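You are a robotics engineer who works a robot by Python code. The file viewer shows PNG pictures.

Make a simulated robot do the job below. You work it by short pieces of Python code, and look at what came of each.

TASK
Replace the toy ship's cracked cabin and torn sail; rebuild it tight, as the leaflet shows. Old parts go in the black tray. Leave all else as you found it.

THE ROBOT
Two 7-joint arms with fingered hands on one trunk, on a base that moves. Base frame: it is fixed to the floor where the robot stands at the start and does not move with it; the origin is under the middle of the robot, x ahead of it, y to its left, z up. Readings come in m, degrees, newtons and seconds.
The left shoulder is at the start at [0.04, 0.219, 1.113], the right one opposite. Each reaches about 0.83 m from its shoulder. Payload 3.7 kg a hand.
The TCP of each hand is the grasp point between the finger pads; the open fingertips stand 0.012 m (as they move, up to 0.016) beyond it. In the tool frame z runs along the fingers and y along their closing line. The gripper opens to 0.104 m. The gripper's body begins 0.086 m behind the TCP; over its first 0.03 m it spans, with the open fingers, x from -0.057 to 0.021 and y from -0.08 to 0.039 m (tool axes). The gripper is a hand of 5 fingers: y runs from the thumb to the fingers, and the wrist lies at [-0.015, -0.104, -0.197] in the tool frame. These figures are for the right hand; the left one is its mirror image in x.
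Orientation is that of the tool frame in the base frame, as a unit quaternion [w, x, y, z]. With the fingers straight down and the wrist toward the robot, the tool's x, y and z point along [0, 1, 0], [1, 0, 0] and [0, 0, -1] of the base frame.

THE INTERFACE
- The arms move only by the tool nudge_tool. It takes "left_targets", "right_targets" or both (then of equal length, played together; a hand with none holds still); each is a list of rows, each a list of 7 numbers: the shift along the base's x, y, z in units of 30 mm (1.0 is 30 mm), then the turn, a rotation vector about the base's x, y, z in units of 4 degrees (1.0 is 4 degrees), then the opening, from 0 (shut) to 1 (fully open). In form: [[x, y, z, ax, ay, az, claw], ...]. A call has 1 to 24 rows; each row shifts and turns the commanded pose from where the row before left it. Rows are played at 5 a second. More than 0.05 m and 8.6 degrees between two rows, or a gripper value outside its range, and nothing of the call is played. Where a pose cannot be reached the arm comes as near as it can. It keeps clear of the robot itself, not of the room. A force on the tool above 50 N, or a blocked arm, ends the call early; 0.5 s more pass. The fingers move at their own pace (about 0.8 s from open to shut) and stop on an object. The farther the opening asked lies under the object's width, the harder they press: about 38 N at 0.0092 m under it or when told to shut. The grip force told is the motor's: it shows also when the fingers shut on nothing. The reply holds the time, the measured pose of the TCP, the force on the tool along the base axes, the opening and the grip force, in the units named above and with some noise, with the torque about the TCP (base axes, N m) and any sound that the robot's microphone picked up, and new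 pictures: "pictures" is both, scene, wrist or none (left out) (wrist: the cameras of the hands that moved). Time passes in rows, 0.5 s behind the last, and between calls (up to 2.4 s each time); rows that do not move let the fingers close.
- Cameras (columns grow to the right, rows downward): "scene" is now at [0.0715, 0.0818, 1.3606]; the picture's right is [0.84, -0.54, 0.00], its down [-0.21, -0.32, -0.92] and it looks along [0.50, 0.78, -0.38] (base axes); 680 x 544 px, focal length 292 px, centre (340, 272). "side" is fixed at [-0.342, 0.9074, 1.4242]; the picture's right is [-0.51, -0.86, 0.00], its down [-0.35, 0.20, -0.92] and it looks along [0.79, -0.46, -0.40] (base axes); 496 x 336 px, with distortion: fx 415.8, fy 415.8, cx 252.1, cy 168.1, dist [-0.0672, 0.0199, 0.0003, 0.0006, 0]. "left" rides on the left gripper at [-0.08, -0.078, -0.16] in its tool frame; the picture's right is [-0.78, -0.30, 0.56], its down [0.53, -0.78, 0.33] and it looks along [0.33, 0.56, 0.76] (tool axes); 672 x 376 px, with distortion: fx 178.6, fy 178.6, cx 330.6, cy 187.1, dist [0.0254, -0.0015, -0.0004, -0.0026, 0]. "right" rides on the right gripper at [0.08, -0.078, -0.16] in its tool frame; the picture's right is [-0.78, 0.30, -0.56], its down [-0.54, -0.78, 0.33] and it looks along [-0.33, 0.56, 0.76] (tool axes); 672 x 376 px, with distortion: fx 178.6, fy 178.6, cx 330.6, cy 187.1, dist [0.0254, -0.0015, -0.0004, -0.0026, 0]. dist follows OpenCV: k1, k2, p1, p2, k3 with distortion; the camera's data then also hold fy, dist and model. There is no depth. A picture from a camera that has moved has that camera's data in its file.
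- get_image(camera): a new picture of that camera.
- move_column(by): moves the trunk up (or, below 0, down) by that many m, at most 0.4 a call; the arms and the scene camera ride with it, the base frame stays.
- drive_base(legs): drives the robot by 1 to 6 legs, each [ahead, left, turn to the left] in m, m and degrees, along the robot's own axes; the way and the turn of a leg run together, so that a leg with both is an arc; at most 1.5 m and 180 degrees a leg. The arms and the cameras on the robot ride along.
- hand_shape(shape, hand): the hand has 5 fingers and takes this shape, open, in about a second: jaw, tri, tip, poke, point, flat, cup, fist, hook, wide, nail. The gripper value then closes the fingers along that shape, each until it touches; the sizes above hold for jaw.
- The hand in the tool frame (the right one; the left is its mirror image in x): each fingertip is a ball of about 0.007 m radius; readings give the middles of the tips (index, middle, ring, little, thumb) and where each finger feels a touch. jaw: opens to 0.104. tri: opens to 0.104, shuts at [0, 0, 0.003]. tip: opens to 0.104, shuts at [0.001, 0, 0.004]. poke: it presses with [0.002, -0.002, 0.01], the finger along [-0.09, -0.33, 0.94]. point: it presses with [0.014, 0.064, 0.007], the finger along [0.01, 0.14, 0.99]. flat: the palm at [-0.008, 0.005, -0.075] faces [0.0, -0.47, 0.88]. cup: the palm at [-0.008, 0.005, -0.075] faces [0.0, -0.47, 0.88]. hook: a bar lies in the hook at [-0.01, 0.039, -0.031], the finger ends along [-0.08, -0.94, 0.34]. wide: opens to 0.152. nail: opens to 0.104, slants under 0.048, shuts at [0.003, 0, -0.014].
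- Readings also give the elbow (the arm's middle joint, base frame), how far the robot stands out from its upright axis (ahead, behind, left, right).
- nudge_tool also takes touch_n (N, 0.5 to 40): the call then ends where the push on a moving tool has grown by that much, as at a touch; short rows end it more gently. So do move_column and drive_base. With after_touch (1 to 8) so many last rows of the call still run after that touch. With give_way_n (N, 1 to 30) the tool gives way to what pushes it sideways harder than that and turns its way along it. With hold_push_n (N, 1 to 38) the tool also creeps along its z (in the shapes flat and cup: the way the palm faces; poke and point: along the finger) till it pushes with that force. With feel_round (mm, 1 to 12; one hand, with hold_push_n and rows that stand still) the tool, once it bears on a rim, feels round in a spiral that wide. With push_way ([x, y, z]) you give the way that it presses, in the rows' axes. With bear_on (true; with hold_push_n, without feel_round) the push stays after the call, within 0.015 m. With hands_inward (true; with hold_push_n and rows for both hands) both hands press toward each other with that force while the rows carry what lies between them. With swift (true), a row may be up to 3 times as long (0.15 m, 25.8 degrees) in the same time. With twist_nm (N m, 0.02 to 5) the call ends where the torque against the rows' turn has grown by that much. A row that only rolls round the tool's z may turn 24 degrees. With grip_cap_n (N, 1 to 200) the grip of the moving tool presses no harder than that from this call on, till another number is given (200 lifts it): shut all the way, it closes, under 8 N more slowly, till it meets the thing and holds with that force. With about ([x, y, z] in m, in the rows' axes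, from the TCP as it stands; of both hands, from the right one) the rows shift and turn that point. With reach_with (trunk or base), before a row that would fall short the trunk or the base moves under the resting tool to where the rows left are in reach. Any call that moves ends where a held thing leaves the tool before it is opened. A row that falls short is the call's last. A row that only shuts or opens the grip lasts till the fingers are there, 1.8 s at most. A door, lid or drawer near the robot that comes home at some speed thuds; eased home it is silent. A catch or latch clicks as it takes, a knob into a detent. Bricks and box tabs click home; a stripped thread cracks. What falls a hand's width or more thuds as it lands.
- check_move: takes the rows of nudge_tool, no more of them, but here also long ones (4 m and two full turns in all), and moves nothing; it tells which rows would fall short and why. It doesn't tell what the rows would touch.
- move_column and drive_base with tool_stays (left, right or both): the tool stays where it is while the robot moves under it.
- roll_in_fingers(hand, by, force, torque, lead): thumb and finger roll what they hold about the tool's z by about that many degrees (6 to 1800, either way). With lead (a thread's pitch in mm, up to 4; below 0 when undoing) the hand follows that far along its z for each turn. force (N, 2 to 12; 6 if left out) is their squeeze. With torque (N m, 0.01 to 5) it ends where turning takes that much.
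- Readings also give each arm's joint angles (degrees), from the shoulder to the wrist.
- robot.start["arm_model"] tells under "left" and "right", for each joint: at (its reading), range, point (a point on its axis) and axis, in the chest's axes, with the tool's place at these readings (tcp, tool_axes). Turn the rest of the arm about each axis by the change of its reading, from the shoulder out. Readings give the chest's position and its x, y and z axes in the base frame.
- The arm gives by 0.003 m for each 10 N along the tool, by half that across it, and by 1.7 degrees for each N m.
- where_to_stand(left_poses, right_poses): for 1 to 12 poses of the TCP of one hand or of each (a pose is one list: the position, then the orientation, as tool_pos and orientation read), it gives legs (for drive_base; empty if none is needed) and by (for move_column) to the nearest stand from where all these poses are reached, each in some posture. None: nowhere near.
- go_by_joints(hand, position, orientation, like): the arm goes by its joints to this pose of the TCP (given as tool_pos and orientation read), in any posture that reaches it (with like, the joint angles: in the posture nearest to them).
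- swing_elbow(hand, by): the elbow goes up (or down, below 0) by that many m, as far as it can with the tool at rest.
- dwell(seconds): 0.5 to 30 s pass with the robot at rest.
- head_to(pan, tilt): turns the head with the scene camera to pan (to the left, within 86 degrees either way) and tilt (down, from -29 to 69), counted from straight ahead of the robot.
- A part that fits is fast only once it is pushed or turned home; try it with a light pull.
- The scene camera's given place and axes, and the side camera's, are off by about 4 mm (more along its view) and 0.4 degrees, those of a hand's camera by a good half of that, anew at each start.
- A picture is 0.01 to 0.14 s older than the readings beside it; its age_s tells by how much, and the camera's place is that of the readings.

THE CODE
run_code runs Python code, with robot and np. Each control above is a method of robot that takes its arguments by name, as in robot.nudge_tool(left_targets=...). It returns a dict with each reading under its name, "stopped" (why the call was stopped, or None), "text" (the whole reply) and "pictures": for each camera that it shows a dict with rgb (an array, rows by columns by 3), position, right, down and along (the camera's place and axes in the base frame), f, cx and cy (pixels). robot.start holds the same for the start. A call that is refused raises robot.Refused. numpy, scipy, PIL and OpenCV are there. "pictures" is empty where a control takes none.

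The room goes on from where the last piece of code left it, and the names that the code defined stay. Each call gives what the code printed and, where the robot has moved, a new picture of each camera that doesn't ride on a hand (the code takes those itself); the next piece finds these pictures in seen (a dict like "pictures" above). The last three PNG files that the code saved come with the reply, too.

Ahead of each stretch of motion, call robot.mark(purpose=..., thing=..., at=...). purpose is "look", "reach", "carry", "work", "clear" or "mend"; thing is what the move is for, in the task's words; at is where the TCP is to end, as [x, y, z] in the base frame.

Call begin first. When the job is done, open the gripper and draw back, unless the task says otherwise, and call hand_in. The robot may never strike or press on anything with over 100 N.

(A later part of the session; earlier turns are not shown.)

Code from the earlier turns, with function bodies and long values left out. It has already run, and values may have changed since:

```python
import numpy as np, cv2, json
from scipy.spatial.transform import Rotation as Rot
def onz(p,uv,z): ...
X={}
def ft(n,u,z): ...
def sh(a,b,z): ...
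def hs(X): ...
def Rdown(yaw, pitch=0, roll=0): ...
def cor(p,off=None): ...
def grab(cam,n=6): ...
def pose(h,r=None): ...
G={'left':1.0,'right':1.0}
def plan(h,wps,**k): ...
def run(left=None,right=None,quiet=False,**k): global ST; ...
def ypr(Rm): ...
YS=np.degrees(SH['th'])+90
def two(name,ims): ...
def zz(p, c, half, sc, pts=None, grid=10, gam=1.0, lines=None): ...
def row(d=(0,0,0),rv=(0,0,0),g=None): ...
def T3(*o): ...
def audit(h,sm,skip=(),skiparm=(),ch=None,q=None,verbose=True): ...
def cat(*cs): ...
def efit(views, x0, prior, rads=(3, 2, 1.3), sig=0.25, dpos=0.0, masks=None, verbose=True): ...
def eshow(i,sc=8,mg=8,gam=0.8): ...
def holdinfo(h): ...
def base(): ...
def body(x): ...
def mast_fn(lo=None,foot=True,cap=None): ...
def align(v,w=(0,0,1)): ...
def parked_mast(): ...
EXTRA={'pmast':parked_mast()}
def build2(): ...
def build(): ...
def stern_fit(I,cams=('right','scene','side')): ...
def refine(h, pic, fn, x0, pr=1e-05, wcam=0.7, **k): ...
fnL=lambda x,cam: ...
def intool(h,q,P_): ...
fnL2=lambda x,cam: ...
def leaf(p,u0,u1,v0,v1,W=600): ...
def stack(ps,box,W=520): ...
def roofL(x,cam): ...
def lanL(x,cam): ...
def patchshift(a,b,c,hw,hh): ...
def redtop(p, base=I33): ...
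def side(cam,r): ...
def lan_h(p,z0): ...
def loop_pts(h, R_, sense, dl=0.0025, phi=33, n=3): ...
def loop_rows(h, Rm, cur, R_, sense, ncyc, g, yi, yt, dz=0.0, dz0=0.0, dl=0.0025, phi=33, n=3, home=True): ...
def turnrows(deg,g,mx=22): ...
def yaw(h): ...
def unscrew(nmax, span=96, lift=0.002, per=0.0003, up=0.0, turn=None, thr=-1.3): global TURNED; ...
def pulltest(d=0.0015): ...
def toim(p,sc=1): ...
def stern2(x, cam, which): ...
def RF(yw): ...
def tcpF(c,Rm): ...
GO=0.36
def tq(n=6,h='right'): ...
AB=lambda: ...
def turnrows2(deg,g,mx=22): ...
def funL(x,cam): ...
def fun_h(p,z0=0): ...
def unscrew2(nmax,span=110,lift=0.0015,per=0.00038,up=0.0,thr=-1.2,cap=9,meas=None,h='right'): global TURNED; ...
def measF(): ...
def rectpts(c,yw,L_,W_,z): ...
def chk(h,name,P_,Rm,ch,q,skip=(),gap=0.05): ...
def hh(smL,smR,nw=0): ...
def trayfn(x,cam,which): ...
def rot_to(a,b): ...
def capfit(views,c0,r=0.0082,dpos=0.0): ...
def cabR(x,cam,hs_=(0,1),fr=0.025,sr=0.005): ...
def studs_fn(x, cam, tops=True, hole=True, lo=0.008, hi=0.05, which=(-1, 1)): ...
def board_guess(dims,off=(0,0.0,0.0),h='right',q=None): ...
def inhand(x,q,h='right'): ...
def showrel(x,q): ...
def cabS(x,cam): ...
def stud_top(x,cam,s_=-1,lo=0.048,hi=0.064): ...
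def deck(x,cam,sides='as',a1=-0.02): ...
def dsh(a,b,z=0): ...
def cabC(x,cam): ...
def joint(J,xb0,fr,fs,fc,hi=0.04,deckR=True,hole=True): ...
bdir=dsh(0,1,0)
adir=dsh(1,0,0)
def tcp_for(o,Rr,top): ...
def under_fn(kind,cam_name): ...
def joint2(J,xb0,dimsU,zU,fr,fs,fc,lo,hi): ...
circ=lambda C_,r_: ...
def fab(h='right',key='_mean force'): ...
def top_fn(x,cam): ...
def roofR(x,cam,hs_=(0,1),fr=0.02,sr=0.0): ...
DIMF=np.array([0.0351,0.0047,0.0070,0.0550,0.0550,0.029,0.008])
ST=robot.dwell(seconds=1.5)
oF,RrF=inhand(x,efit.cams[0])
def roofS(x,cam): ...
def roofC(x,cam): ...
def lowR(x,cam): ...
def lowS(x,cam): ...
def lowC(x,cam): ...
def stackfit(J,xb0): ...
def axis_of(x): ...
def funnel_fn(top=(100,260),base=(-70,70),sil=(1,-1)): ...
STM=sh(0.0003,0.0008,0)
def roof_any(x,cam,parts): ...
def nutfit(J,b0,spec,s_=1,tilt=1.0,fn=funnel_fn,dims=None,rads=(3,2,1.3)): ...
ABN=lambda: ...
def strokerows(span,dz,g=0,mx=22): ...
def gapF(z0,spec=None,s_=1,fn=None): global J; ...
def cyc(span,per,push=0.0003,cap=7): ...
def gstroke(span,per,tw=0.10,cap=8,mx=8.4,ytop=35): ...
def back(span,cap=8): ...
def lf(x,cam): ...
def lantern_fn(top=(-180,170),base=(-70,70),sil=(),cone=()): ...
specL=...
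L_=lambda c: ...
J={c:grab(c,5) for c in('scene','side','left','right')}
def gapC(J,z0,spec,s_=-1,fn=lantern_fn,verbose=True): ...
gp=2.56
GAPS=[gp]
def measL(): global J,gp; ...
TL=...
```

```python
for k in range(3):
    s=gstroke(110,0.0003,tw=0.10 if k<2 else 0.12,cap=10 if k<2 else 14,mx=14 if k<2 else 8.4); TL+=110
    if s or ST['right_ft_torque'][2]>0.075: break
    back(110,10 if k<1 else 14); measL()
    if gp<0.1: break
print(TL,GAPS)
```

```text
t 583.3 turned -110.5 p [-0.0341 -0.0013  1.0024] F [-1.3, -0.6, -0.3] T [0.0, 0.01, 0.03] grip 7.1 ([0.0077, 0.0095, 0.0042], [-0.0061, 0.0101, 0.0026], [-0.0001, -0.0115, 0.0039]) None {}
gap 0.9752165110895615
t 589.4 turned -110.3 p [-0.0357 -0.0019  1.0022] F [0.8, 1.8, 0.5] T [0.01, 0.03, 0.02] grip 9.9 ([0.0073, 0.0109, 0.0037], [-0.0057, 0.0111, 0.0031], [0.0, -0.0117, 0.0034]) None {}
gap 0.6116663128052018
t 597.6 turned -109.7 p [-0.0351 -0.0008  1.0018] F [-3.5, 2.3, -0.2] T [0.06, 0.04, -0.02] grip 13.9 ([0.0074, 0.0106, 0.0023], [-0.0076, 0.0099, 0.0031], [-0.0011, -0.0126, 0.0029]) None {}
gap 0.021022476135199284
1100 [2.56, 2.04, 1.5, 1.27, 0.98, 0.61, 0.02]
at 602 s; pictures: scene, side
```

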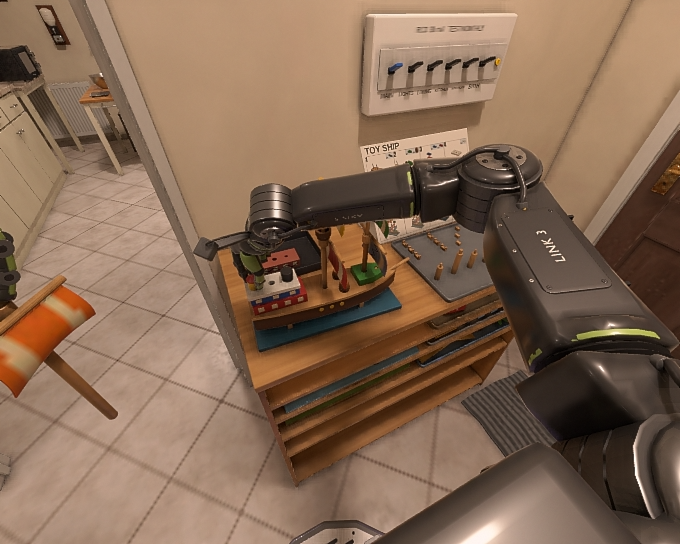

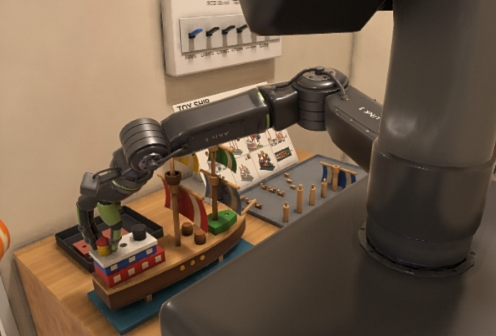

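```python
s=gstroke(110,0.0002,tw=0.13,cap=15,mx=5.5)
```

```text
t 607.6 turned -108.6 p [-0.0361 -0.0027  1.0023] F [-2.1, -0.4, 0.2] T [-0.02, -0.01, 0.17] grip 14.9 ([0.0071, 0.0117, 0.003], [-0.0069, 0.0078, 0.0039], [0.0013, -0.0111, 0.0019]) stopped in row 22 (right hand): the torque grew by the amount asked; the commanded pose is now the measured one {'stopped in row 22 (right hand)': 'the torque grew by the amount asked; the commanded pose is now the measured one'}
at 608 s; pictures: scene, side
```

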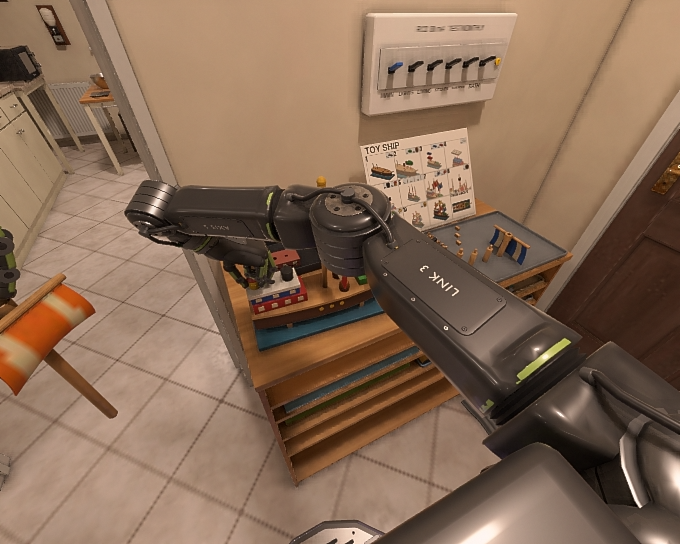

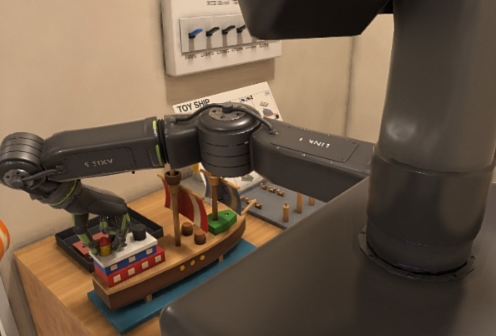

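```python
J={c:grab(c,6) for c in('scene','side','left','right')}
toim(J['left'],2).save('a.png')
pl,Rl=pose('left'); print(pl,ypr(Rl))
Ft=pl+[0,0,-0.229]
two('b.png',[zz(J['scene'],(65,340),(65,90),4.5,grid=10,pts=[Ft]),zz(J['left'],Ft,(45,45),9,grid=10,pts=[Ft])])
print([k for k in X.keys()])
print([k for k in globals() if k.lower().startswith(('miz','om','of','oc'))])
```

```text
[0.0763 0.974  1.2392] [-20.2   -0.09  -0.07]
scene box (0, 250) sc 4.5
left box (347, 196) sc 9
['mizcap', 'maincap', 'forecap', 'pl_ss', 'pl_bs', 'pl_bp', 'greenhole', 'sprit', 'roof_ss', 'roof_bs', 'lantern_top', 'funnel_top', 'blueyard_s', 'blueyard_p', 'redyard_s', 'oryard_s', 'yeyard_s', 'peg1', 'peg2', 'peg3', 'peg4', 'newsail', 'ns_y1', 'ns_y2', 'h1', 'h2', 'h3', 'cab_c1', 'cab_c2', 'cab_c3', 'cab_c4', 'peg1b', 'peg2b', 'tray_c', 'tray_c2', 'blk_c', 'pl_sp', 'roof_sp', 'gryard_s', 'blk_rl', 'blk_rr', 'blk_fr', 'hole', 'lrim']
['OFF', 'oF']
at 608 s; pictures: a.png, b.png
```

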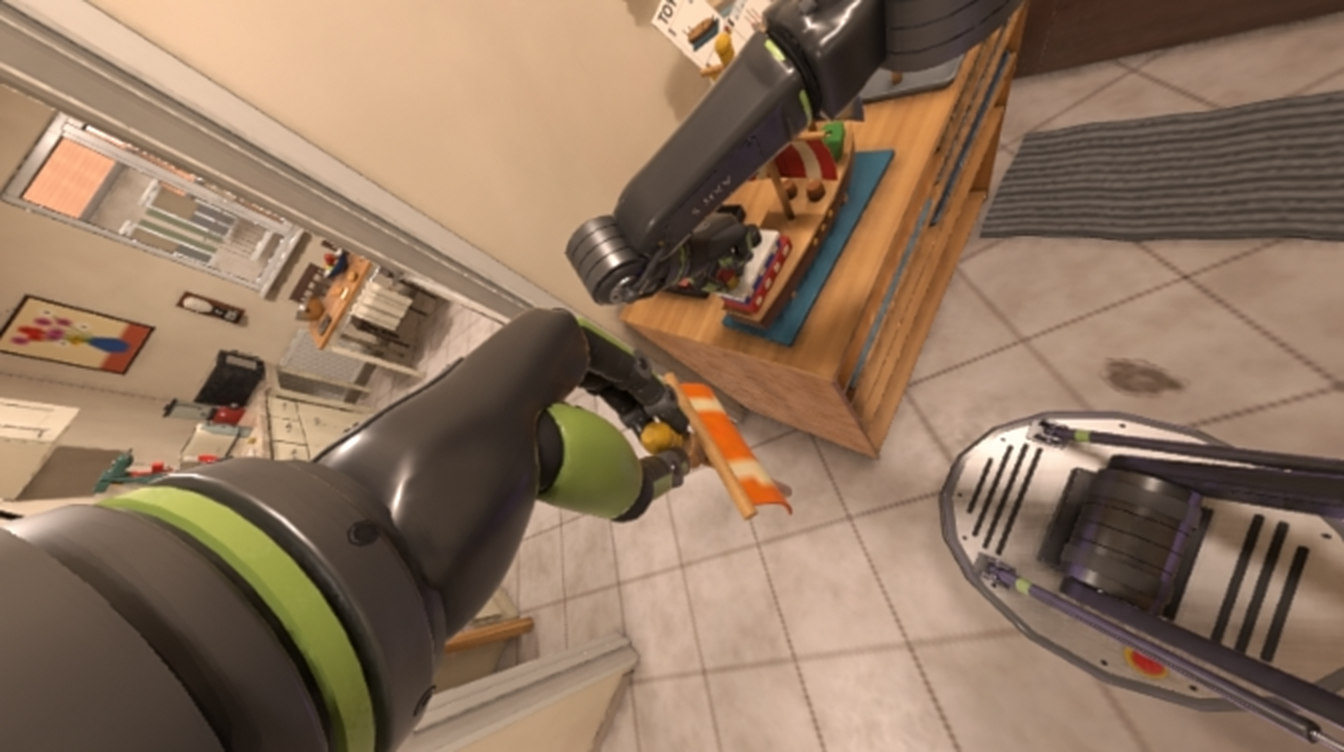

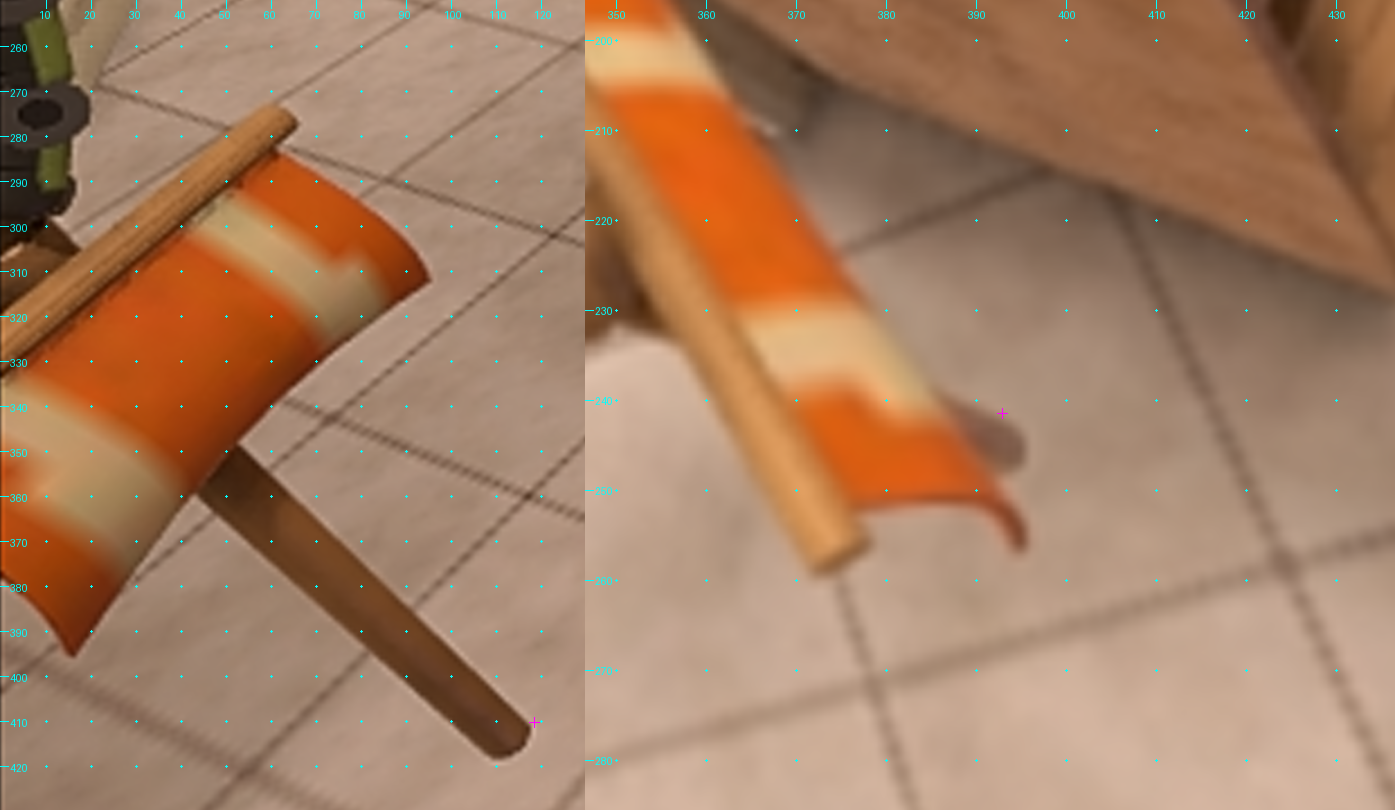

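```python
F0=T3((J['scene'],(111,412)),(J['left'],(392.3,245.3)))
print('foot in tool',Rl.T@(F0-pl), 'oF',oF)
y1=T3((J['scene'],(63,275)),(J['left'],(335.5,188.5)))
C0=pl+Rl@np.array([0,-0.001,-0.006])
def mfit(views,F0,C0,dpos=0.001):
    x,sd=efit(views,np.r_[F0,C0,0.006,0.0082,0.005],[.003,.003,.002,.002,.002,.001,.0002,.0003,.0004],rads=(4,3,2,1.3),dpos=dpos); return x,sd
x,sd=mfit([(J['scene'],mast_fn(lo=(0.006,0.085))),(J['left'],mast_fn(lo=(0.004,0.03),cap=(90,330)))],F0,C0)
print(x,sd); F,Cc=x[:3],x[3:6]; print('len',np.linalg.norm(F-Cc),'F tool',Rl.T@(F-pl),'C tool',Rl.T@(Cc-pl),'axis',(Cc-F)/np.linalg.norm(Cc-F))
two('a.png',[eshow(0,6),eshow(1,8)])
```

```text
   [0.0717 0.9796 1.0154] ship [-0.251  -0.2078  1.0154] [[-0.4, 0.6], [-0.2, -0.4]]
foot in tool [ 0.0034 -0.0059  0.2238] oF [-0.0011 -0.0002  0.0049]
   [0.122  0.9498 1.2131] ship [-0.2099 -0.1662  1.2131] [[-0.5, 1.1], [-0.5, -0.8]]
fit: ['scene 27/27 med 0.04', 'left 24/39 med 0.07']
[0.0707 0.9788 1.0126 0.0769 0.9734 1.2459 0.0057 0.0085 0.0052] [0.0008 0.0008 0.0015 0.0009 0.0008 0.0008 0.0001 0.0001 0.0003]
len 0.23339882319658323 F tool [ 0.0024 -0.0065  0.2266] C tool [-0.0004  0.0008 -0.0067] axis [ 0.0264 -0.0234  0.9994]
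at 608 s; pictures: a.png
```

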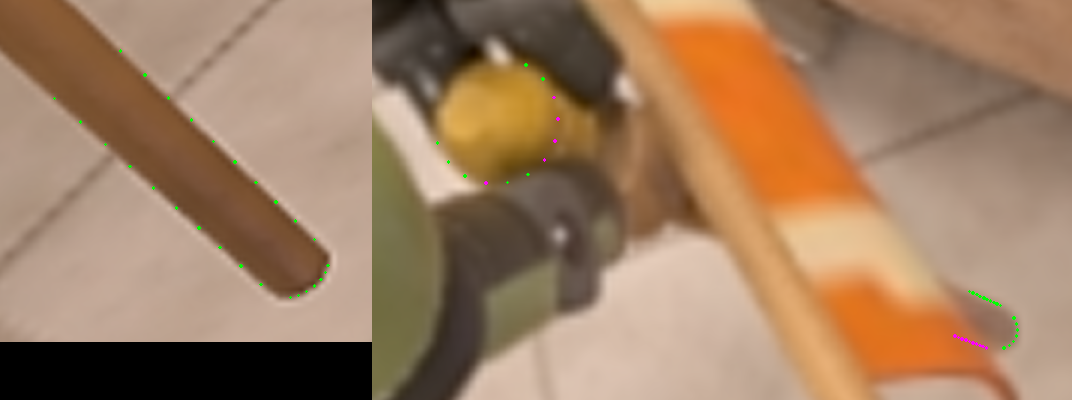

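```python
fT=Rl.T@(F-pl); cT=Rl.T@(Cc-pl)
zy=y1[2]; cl=cor(J['left'])
ya=onz(cl,(335.5,188.5),zy); yb=onz(cl,(375,257.3),zy); d=ya-yb
print(hs(ya),hs(yb),np.linalg.norm(d),'heading',np.degrees(np.arctan2(d[1],d[0])),'mid',(ya+yb)/2-pl)
hd=np.degrees(np.arctan2(d[1],d[0])); dy=YS-hd; print('turn by',dy)
axm=(Cc-F)/np.linalg.norm(Cc-F)
RM=Rot.from_euler('z',dy,degrees=True).as_matrix()@rot_to(axm,np.array([0,0,1.]))@Rl; print(ypr(RM),RM@fT,RM@cT)
HOLE=sh(0.0005,0.0005,0.9843)
PM=HOLE+[0,0,0.012]-RM@fT; print(hs(PM))
EXTRA['lantern2']=np.array([list(sh(-0.0347,0.0005,z))+[0.0135] for z in(0.99,0.998,1.005)]); OB=build2()
p,Rm=pose('right'); G['right']=GO
WR=ft(0.39,0.50,1.17)
wR=[(p+[0,0,0.045],Rm,GO,0.025),(sh(-0.02,-0.09,1.09),Rdown(-30),GO),(sh(0.06,-0.16,1.14),Rdown(0),GO),(WR,Rdown(14),GO)]
smR,rowsR=plan('right',wR,w=8,blend=0.03); print(audit('right',smR,skip=('lantern2',)))
wL=[(sh(-0.06,-0.12,1.255),Rdown(3),0),(PM+dsh(0,-0.03,0.016),RM,0,0.03),(PM,RM,0,0.012)]
smL,rowsL=plan('left',wL,v=0.028,blend=0.03); print(audit('left',smL))
for nw in(4,6,8,10): print(nw,hh(smL,smR,nw))
print([np.round(hs(s[0]+s[1]@fT),3).tolist() for s in smL])
G['right']=0.0
```

```text
[-0.2105 -0.1675  1.2131] [-0.255  -0.2549  1.2131] 0.09801397794783917 heading -12.999031522786478 mid [-0.0035 -0.0129 -0.0261]
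turn by 26.96933088884853
[6.78 1.79 0.67] [ 0.0006 -0.0002 -0.2267] [ 0.0006 -0.0002  0.0067]
[ 0.0001 -0.      1.223 ]
right 17 rows; hand (0.013, 'index', 'cabins', 0) arm (0.084, 'fore', 'main', 0) ikerr 0.0000 q [ 126   64  -91  129  -93   90 -113] margin [44 15 39 14 66  2 59] elbow [0.16 0.24 1.29]
True
left 17 rows; hand (0.098, 'index', 'main', 15) arm (0.233, 'fore2', 'main', 16) ikerr 0.0000 q [120   1 -93  64  86 -77  56] margin [ 43  24  54  26  56  30 108] elbow [0.32 0.94 1.35]
True
4 -0.033
6 0.012
8 0.045
10 0.045
[[-0.246, -0.207, 1.013], [-0.231, -0.2, 1.014], [-0.207, -0.19, 1.016], [-0.183, -0.179, 1.018], [-0.159, -0.168, 1.02], [-0.134, -0.157, 1.022], [-0.11, -0.147, 1.024], [-0.086, -0.136, 1.026], [-0.064, -0.121, 1.027], [-0.046, -0.099, 1.024], [-0.029, -0.074, 1.02], [-0.013, -0.05, 1.016], [-0.002, -0.03, 1.011], [0.0, -0.017, 1.006], [0.0, -0.007, 1.001], [0.0, -0.001, 0.997], [0.0, 0.001, 0.996]]
at 608 s; pictures: none, as the robot has not moved
```

```python
G['right']=GO
WR=ft(0.40,0.43,1.17)
wR=[(p+[0,0,0.045],Rm,GO,0.025),(sh(-0.02,-0.09,1.09),Rdown(-30),GO),(sh(0.07,-0.165,1.14),Rdown(2),GO),(WR,Rdown(28),GO)]
smR,rowsR=plan('right',wR,w=8,blend=0.03); okR=audit('right',smR,skip=('lantern2',))
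nw=9; print(hh(smL,smR,nw), hh(smL[-1:],smR[-1:]))
if okR and hh(smL,smR,nw)>0.03:
    robot.mark(purpose='carry',thing='rear mast',at=[float(v) for v in PM])
    run(left=[row(g=0)]*(nw+1)+rowsL,right=[row(g=GO)]+rowsR,grip_cap_n=9); holdinfo('left')
    J={c:grab(c,6) for c in('scene','side','left','right')}
    cH=HOLE+[0,0,0.015]
    two('a.png',[zz(J['side'],cH,(36,36),8,grid=0),zz(J['scene'],cH,(36,36),8,grid=0)])
    two('b.png',[zz(J['right'],cH,(36,36),8,grid=0,gam=0.8),zz(J['left'],cH,(36,36),8,grid=0,gam=0.8)])
    toim(J['right'],2).save('c.png')
else: G['right']=0.0
```

```text
right 19 rows; hand (0.013, 'index', 'cabins', 0) arm (0.084, 'fore', 'main', 0) ikerr 0.0000 q [ 124   77  -91  121  -88   82 -145] margin [46 15 39 13 66  2 27] elbow [0.11 0.21 1.25]
0.069 0.125
left t 616.2 p [0.3341 0.7874 1.222 ] ship [-0.0011  0.0004  1.222 ] ypr [6.74 1.84 0.51] F [0.2, 0.0, 0.1] T [0.0, -0.03, 0.0] gap 0.0069 grip 6.6 q [119.2, 1.8, -92.3, 64.9, 85.9, -77.5, 55.5] elb [0.317 0.942 1.354]
right t 616.2 p [0.2483 0.5315 1.1699] ship [ 0.2265 -0.1446  1.1699] ypr [27.33 -0.18 -0.29] F [-0.4, -0.1, -0.5] T [-0.01, 0.01, 0.0] gap 0.038 grip 0.0 q [128.2, 77.1, -96.0, 121.3, -87.4, 81.7, -144.4] elb [0.105 0.21  1.254]
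  tips [[-0.0081, 0.008, 0.0036], [0.0094, 0.0073, 0.0021], [-0.0005, -0.0118, 0.0031]] touch [[-0.0056, 0.0049, 0.0033], [0.0064, 0.005, 0.0025], None, None, [0.0, -0.007, 0.003]] meanF None
side box (85, 202) sc 8
scene box (232, 240) sc 8
right box (200, 73) sc 8
left box (357, 208) sc 8
at 616 s; pictures: scene, side, a.png, b.png, c.png
```

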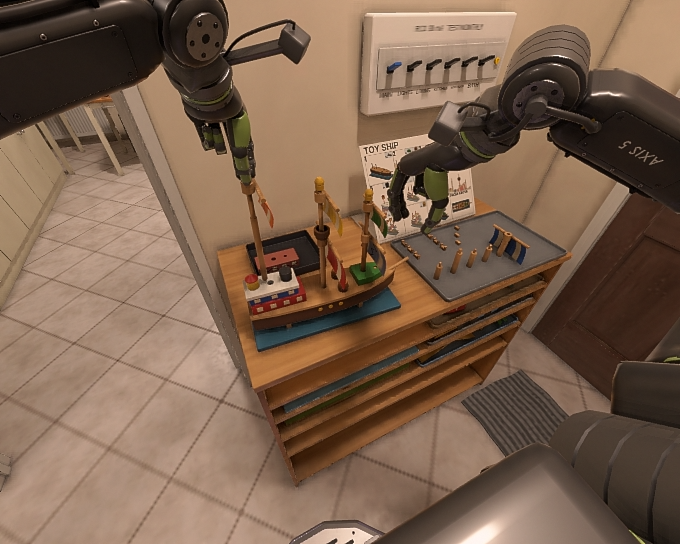

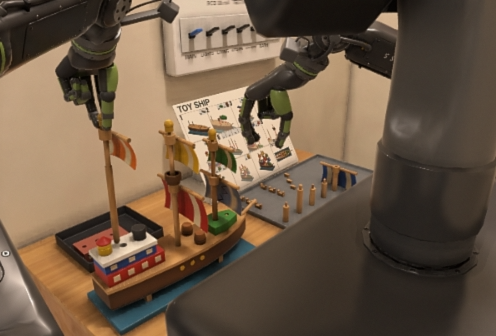

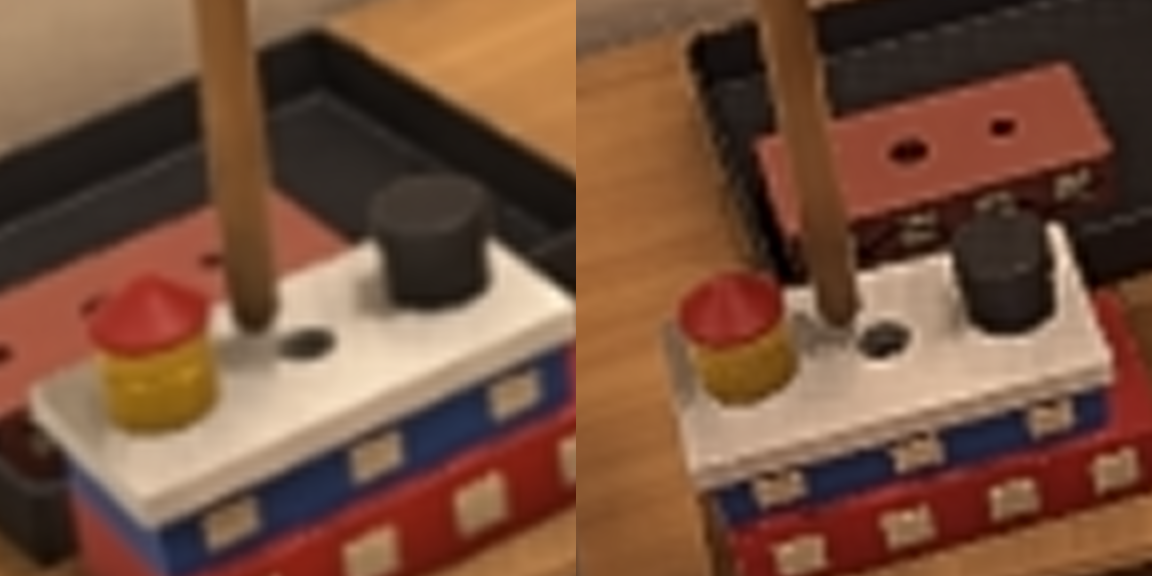

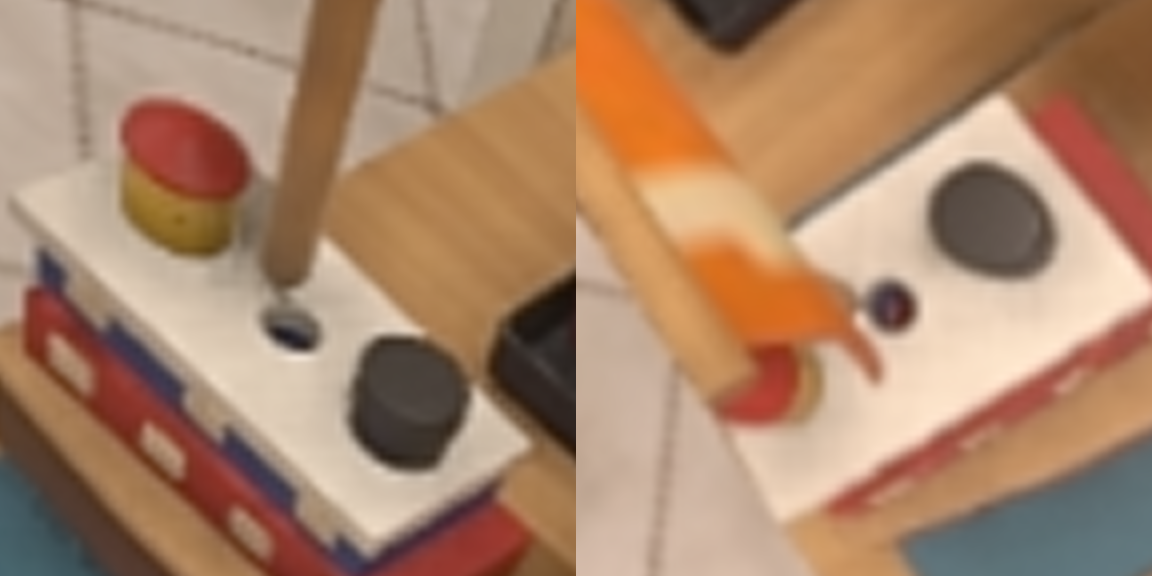

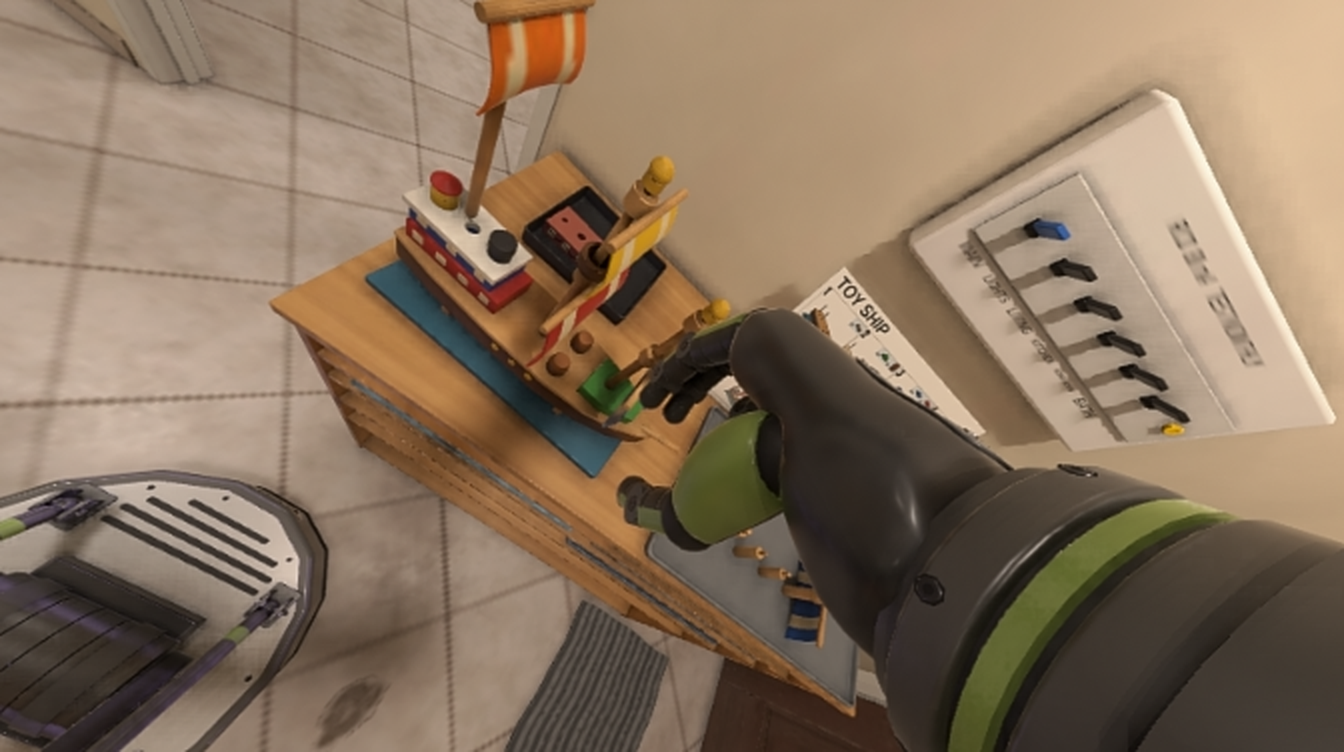

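```python
def mastfit(J,F0,C0,spec,verbose=True):
    RO=lambda y: np.r_[y[9:13],0,0,DIMF]
    views=[]
    for c,kw,pr in spec:
        f_=mast_fn(**kw)
        views.append((J[c],(lambda f_,pr: (lambda y,cam: cat(f_(y[:9],cam),roof_any(RO(y),cam,pr)) if pr else f_(y[:9],cam)))(f_,pr)))
    y,sd=efit(views,np.r_[F0,C0,0.0058,0.0084,0.005,STM+[0,0,0.9843],YS-90],[.003,.003,.002,.002,.002,.0015,.0002,.0002,.0004,.002,.002,.001,.5],rads=(4,3,2,1.3),dpos=0.001,verbose=verbose)
    ax=(y[3:6]-y[:3]); L=np.linalg.norm(ax); ax/=L
    print('foot-hole',np.round((hs(y[:3])-hs(y[9:12]))*1000,2),'sd',np.round(sd[:3]*1000,1),'top-hole',np.round((hs(y[3:6])-hs(y[9:12]))*1000,1),'len %.4f'%L,'tilt a,b %.2f %.2f'%(np.degrees(ax@adir),np.degrees(ax@bdir)),'hole',np.round(hs(y[9:12])*1000,1),'r',y[6:9])
    return y
pl,Rl=pose('left')
F0=T3((J['side'],(85+257/8-.5,202+325/8-.5)),(J['scene'],(232+(840-576)/8-.5,240+318/8-.5)),(J['right'],(200+287/8-.5,73+277/8-.5)))
specM=[('side',dict(lo=(0.004,0.12)),'hsA'),('scene',dict(lo=(0.004,0.12)),'hsaF'),('right',dict(lo=(0.004,0.10)),'h'),('left',dict(foot=False,cap=(150,300)),'h')]
y=mastfit(J,F0,pl+Rl@cT,specM)
two('a.png',[eshow(i,6) for i in (0,1,2)]); eshow(3,6).save('b.png')
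print('foot tool',Rl.T@(y[:3]-pl),fT)
```

```text
[0.3393 0.7959 0.9907] ship [-0.0081  0.0075  0.9907] [[-0.3, 0.2], [0.1, -0.5], [-0.3, 0.3]]
fit: ['side 61/63 med 0.13', 'scene 69/71 med 0.18', 'right 39/41 med 0.12', 'left 20/26 med 0.21']
foot-hole [-8.95  4.49  9.21] sd [0.7 0.5 0.7] top-hole [ -1.3   0.7 247.3] len 0.2383 tilt a,b 1.83 -0.92 hole [  0.7   1.1 983.8] r [0.0057 0.0084 0.0048]
foot tool [ 0.0097 -0.0031  0.2289] [ 0.0024 -0.0065  0.2266]
at 616 s; pictures: a.png, b.png
```

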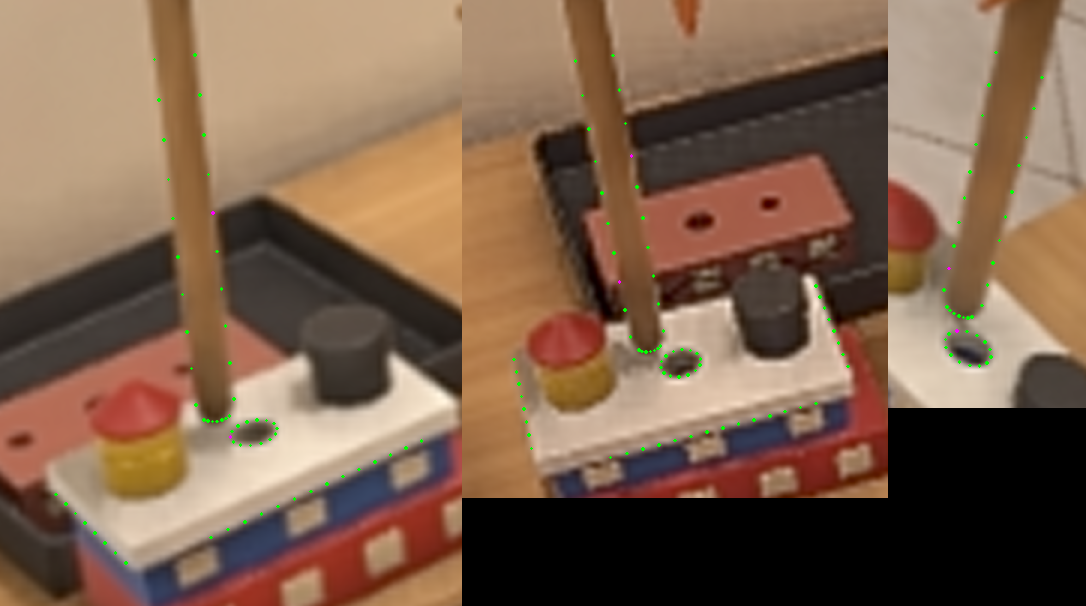

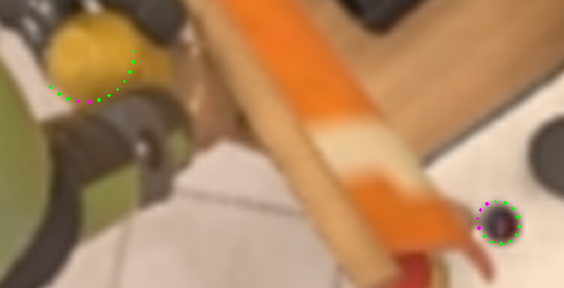

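```python
def mcorr(y,dz,n=3,frac=1.0):
    pl,Rl=pose('left'); ax=(y[3:6]-y[:3]); ax/=np.linalg.norm(ax)
    rv=np.degrees(Rot.from_matrix(rot_to(ax,np.array([0,0,1.]))).as_rotvec())*frac
    d=y[9:12]-y[:3]; d[2]=dz
    return [row(d/n,rv/n,0)]*n,[float(v) for v in y[:3]-pl]
rows,ab=mcorr(y,-0.004,4)
run(left=rows+[row(g=0)],about=ab); holdinfo('left')
J={c:grab(c,6) for c in('scene','side','left','right')}
pl,Rl=pose('left'); y=mastfit(J,y[9:12]+[0,0,0.005],pl+Rl@cT,specM)
two('a.png',[zz(J[c],HOLE+[0,0,0.008],(20,20),12,grid=0) for c in('side','scene','right')])
```

```text
left t 617.4 p [0.3334 0.7847 1.2194] ship [ 0.0013 -0.0009  1.2194] ypr [6.76 1.08 2.42] F [0.0, 0.0, 0.4] T [0.0, 0.01, -0.02] gap 0.0069 grip 6.6 q [118.4, 2.2, -91.6, 65.1, 86.4, -77.0, 56.1] elb [0.32  0.944 1.35 ]
  tips [[-0.0081, 0.008, 0.0036], [0.0094, 0.0073, 0.0021], [-0.0005, -0.0118, 0.0031]] touch [[-0.0062, 0.0043, 0.0034], [0.0073, 0.0051, 0.0028], None, None, [-0.0005, -0.0073, 0.004]] meanF None
fit: ['side 56/63 med 0.16', 'scene 65/71 med 0.19', 'right 36/41 med 0.09', 'left 16/26 med 0.19']
foot-hole [ 0.66  0.04 -0.78] sd [0.7 0.5 0.7] top-hole [  0.5  -1.5 240.6] len 0.2414 tilt a,b -0.03 -0.37 hole [  0.7   0.7 985.1] r [0.0057 0.0085 0.0055]
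side box (102, 221) sc 12
scene box (249, 259) sc 12
right box (216, 91) sc 12
at 618 s; pictures: scene, side, a.png
```

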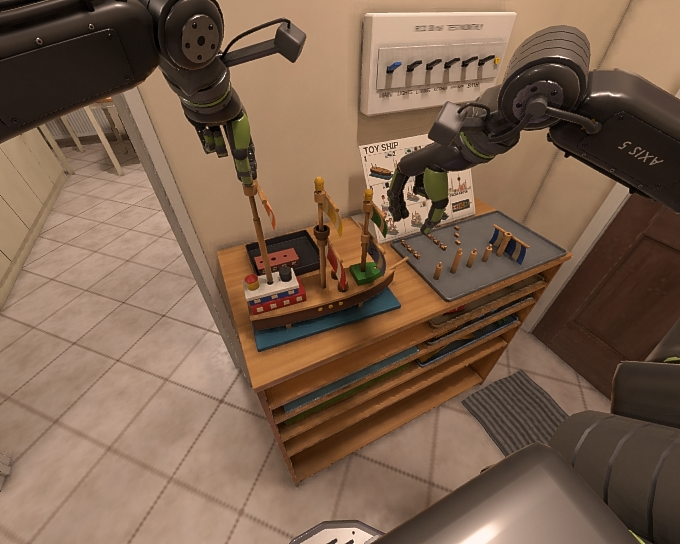

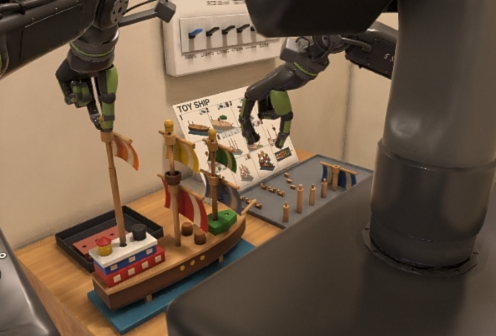

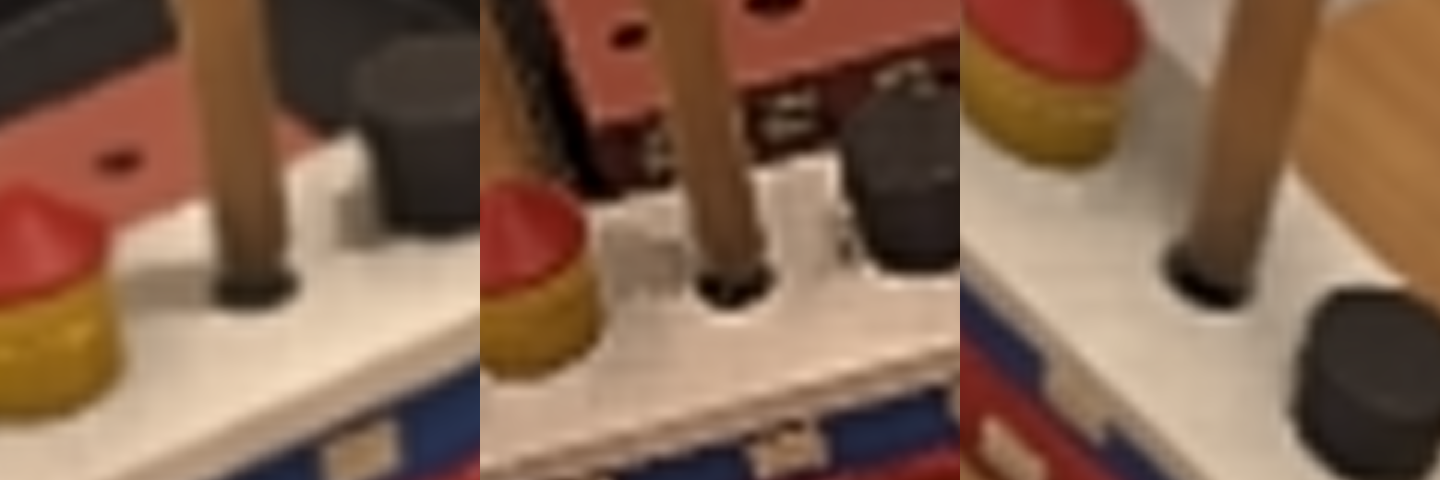

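```python
robot.mark(purpose='carry',thing='rear mast',at=[float(pl[0]),float(pl[1]),1.12])
rows=[row(dsh(-0.0005,0.0003,-0.002),g=0)]+[row((0,0,-0.0025),g=0)]*4+[row(dsh(0,0.0002,-0.005),g=0)]*4+[row((0,0,-0.005),g=0)]*11+[row((0,0,-0.003),g=0)]*4
r=run(left=rows,touch_n=3.0); holdinfo('left'); print(fab('left'))
J={c:grab(c,4) for c in('scene','side','left','right')}
pl,Rl=pose('left')
two('a.png',[zz(J[c],sh(0,0,1.07),(45,65),6,grid=0) for c in('side','scene')]+[zz(J['left'],pl,(45,65),6,grid=0)])
```

```text
left t 623.4 p [0.3349 0.7849 1.1218] ship [0.0015 0.0006 1.1218] ypr [6.83 1.15 2.5 ] F [0.3, 0.9, 1.4] T [-0.03, 0.0, -0.03] gap 0.0072 grip 6.4 q [110.7, 5.1, -97.3, 75.9, 78.2, -69.7, 66.2] elb [0.339 0.962 1.311]
  tips [[-0.0074, 0.0068, 0.0019], [0.0094, 0.0073, 0.0021], [-0.0005, -0.0118, 0.0031]] touch [[-0.0063, 0.0053, 0.0027], [0.0079, 0.0053, 0.0023], None, None, [-0.0002, -0.0073, 0.0024]] meanF None
[-0.8   0.51  1.4 ]
side box (71, 139) sc 6
scene box (217, 185) sc 6
left box (286, 156) sc 6
at 623 s; pictures: scene, side, a.png
```

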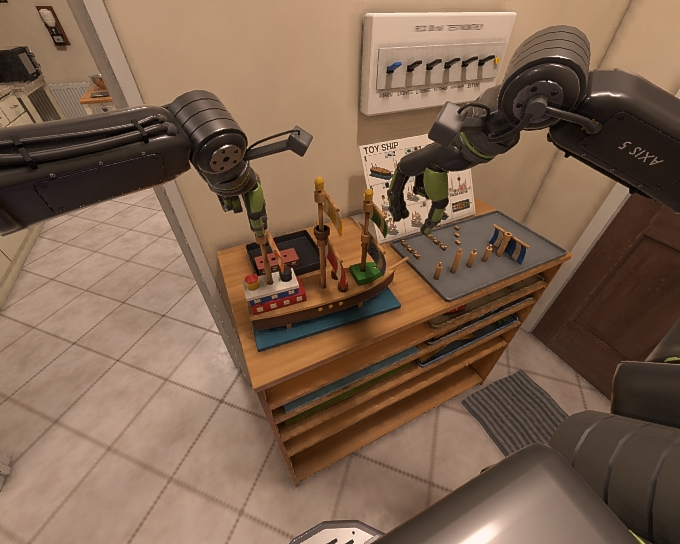

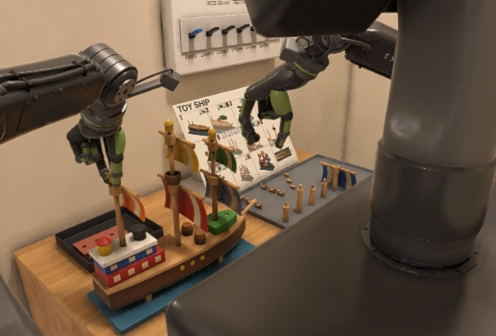

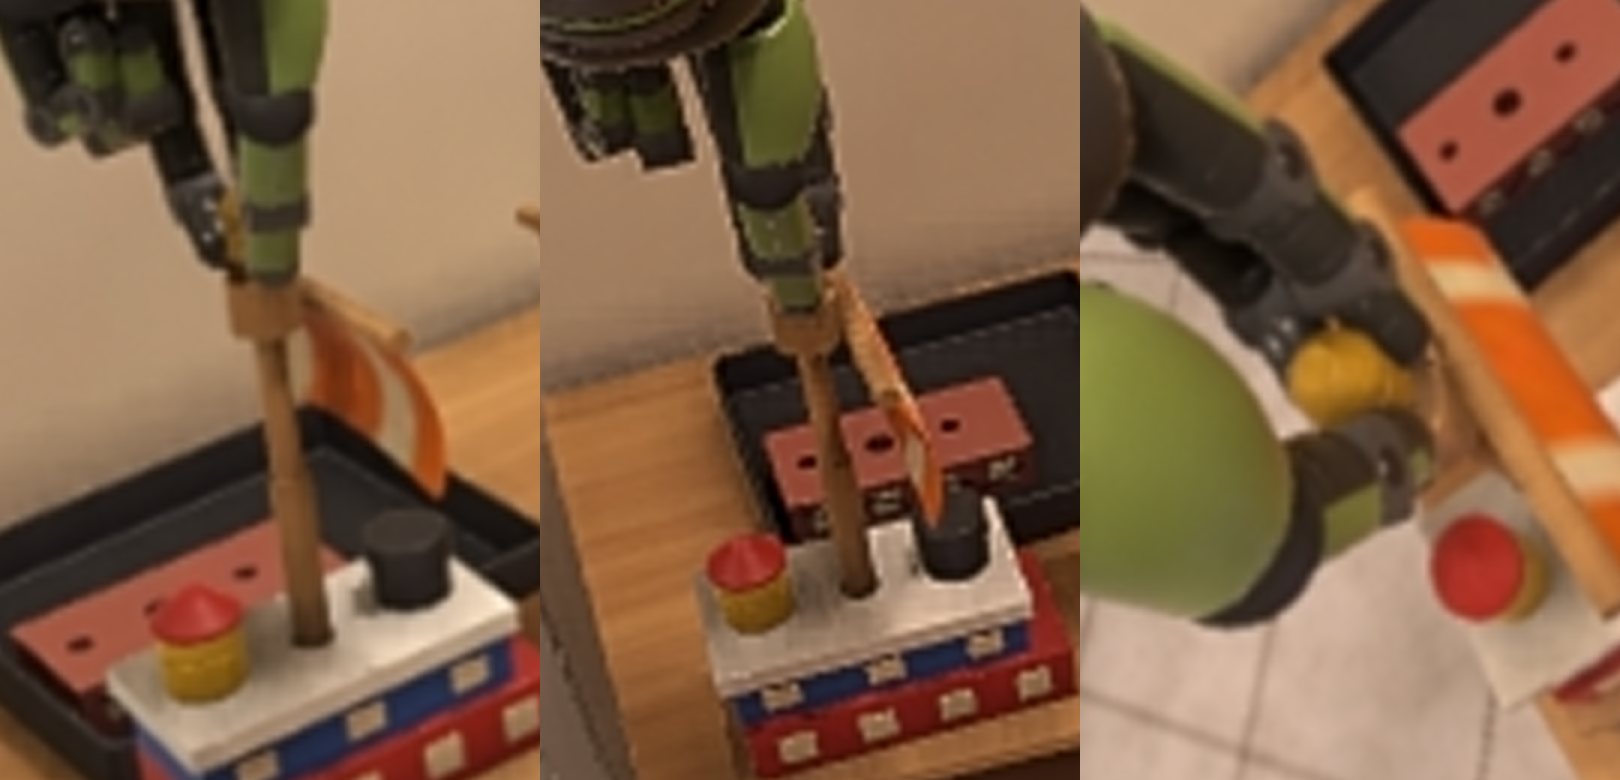

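```python
robot.mark(purpose='work',thing='rear mast',at=[float(pl[0]),float(pl[1]),1.118])
r=run(left=[row((0,0,-0.001),g=0)]*8,touch_n=11,grip_cap_n=11); holdinfo('left'); print(fab('left'))
J2={c:grab(c,5) for c in('scene','side','left','right')}
pl,Rl=pose('left')
two('b.png',[zz(J2[c],sh(0,0,1.07),(45,65),6,grid=0) for c in('side','scene')]+[zz(J2['left'],pl,(45,65),6,grid=0)])
```

```text
left t 625.3 p [0.3354 0.786  1.1177] ship [0.0005 0.0013 1.1177] ypr [6.84 1.3  2.67] F [-0.3, 0.2, 7.1] T [0.0, -0.02, 0.0] gap 0.0061 grip 10.6 q [110.2, 5.3, -97.5, 76.3, 77.5, -69.3, 66.6] elb [0.34  0.961 1.308]
  tips [[-0.0089, 0.007, 0.0031], [0.0094, 0.0073, 0.0021], [-0.0001, -0.0109, 0.0033]] touch [[-0.006, 0.0039, 0.0036], [0.0063, 0.0046, 0.0043], None, None, [-0.0003, -0.0065, 0.0039]] meanF None
[-0.27 -0.24  7.1 ]
side box (71, 139) sc 6
scene box (217, 185) sc 6
left box (286, 154) sc 6
at 625 s; pictures: scene, side, b.png
```

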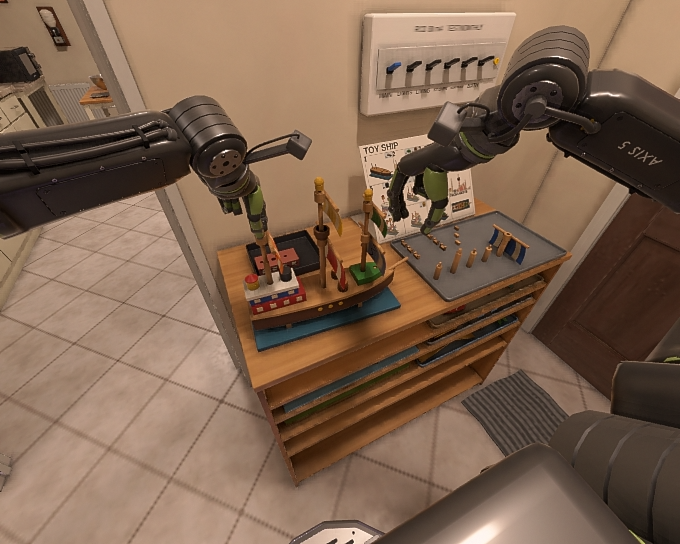

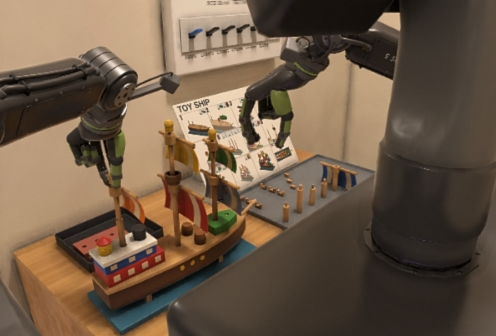

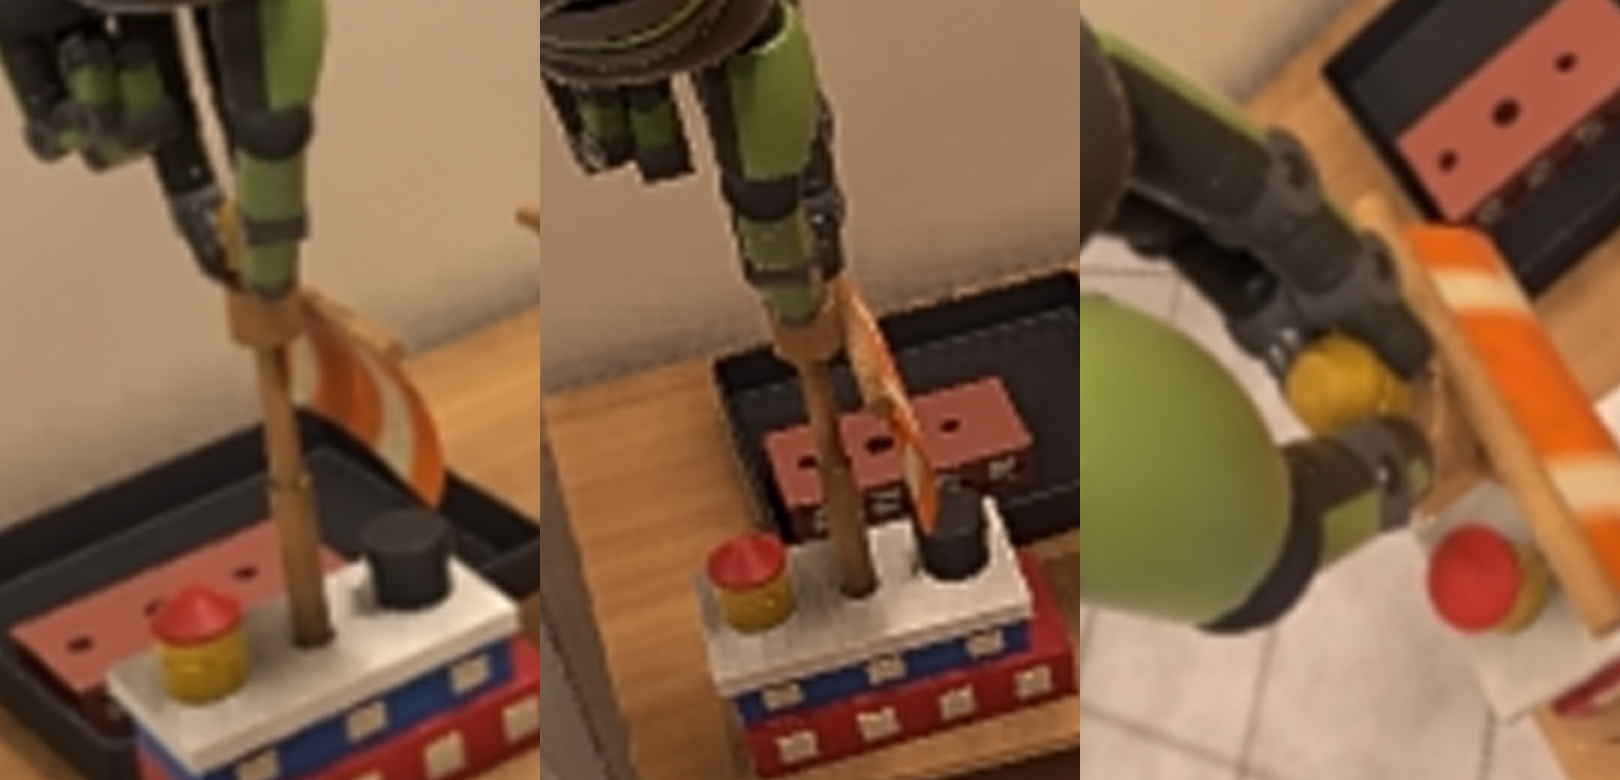

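```python
cands=[k for k,v in globals().items() if isinstance(v,dict) and 'side' in v and isinstance(v['side'],dict) and 'rgb' in v['side']]
print(cands)
s0=dict(robot.start['pictures']['side']); s0['cam']='side'; s0['rgb']=np.asarray(s0['rgb']).astype(np.float32)
cands2=[k for k,v in globals().items() if isinstance(v,dict) and v.get('cam')=='side']; print(cands2)
ims=[zz(pp,(122,212),(26,45),9,grid=10) for pp in(s0,J2['side'])]
two('a.png',ims)
```

```text
['seen', 'P', 'I0', 'I1', 'I10', 'I18', 'I19', 'I20', 'I22', 'I25', 'J2', 'J17', 'J20', 'J21', 'J22', 'J24', 'J27', 'J28', 'J30', 'J31', 'J', 'J32', 'J33', 'J34', 'J35', 'J36', 'J38', 'J39', 'J40', 'J41', 'J42', 'J44', 'J49', 'J51', 'J53', 'J54']
['S', 's0']
side box (96, 167) sc 9
side box (96, 167) sc 9
at 625 s; pictures: a.png
```

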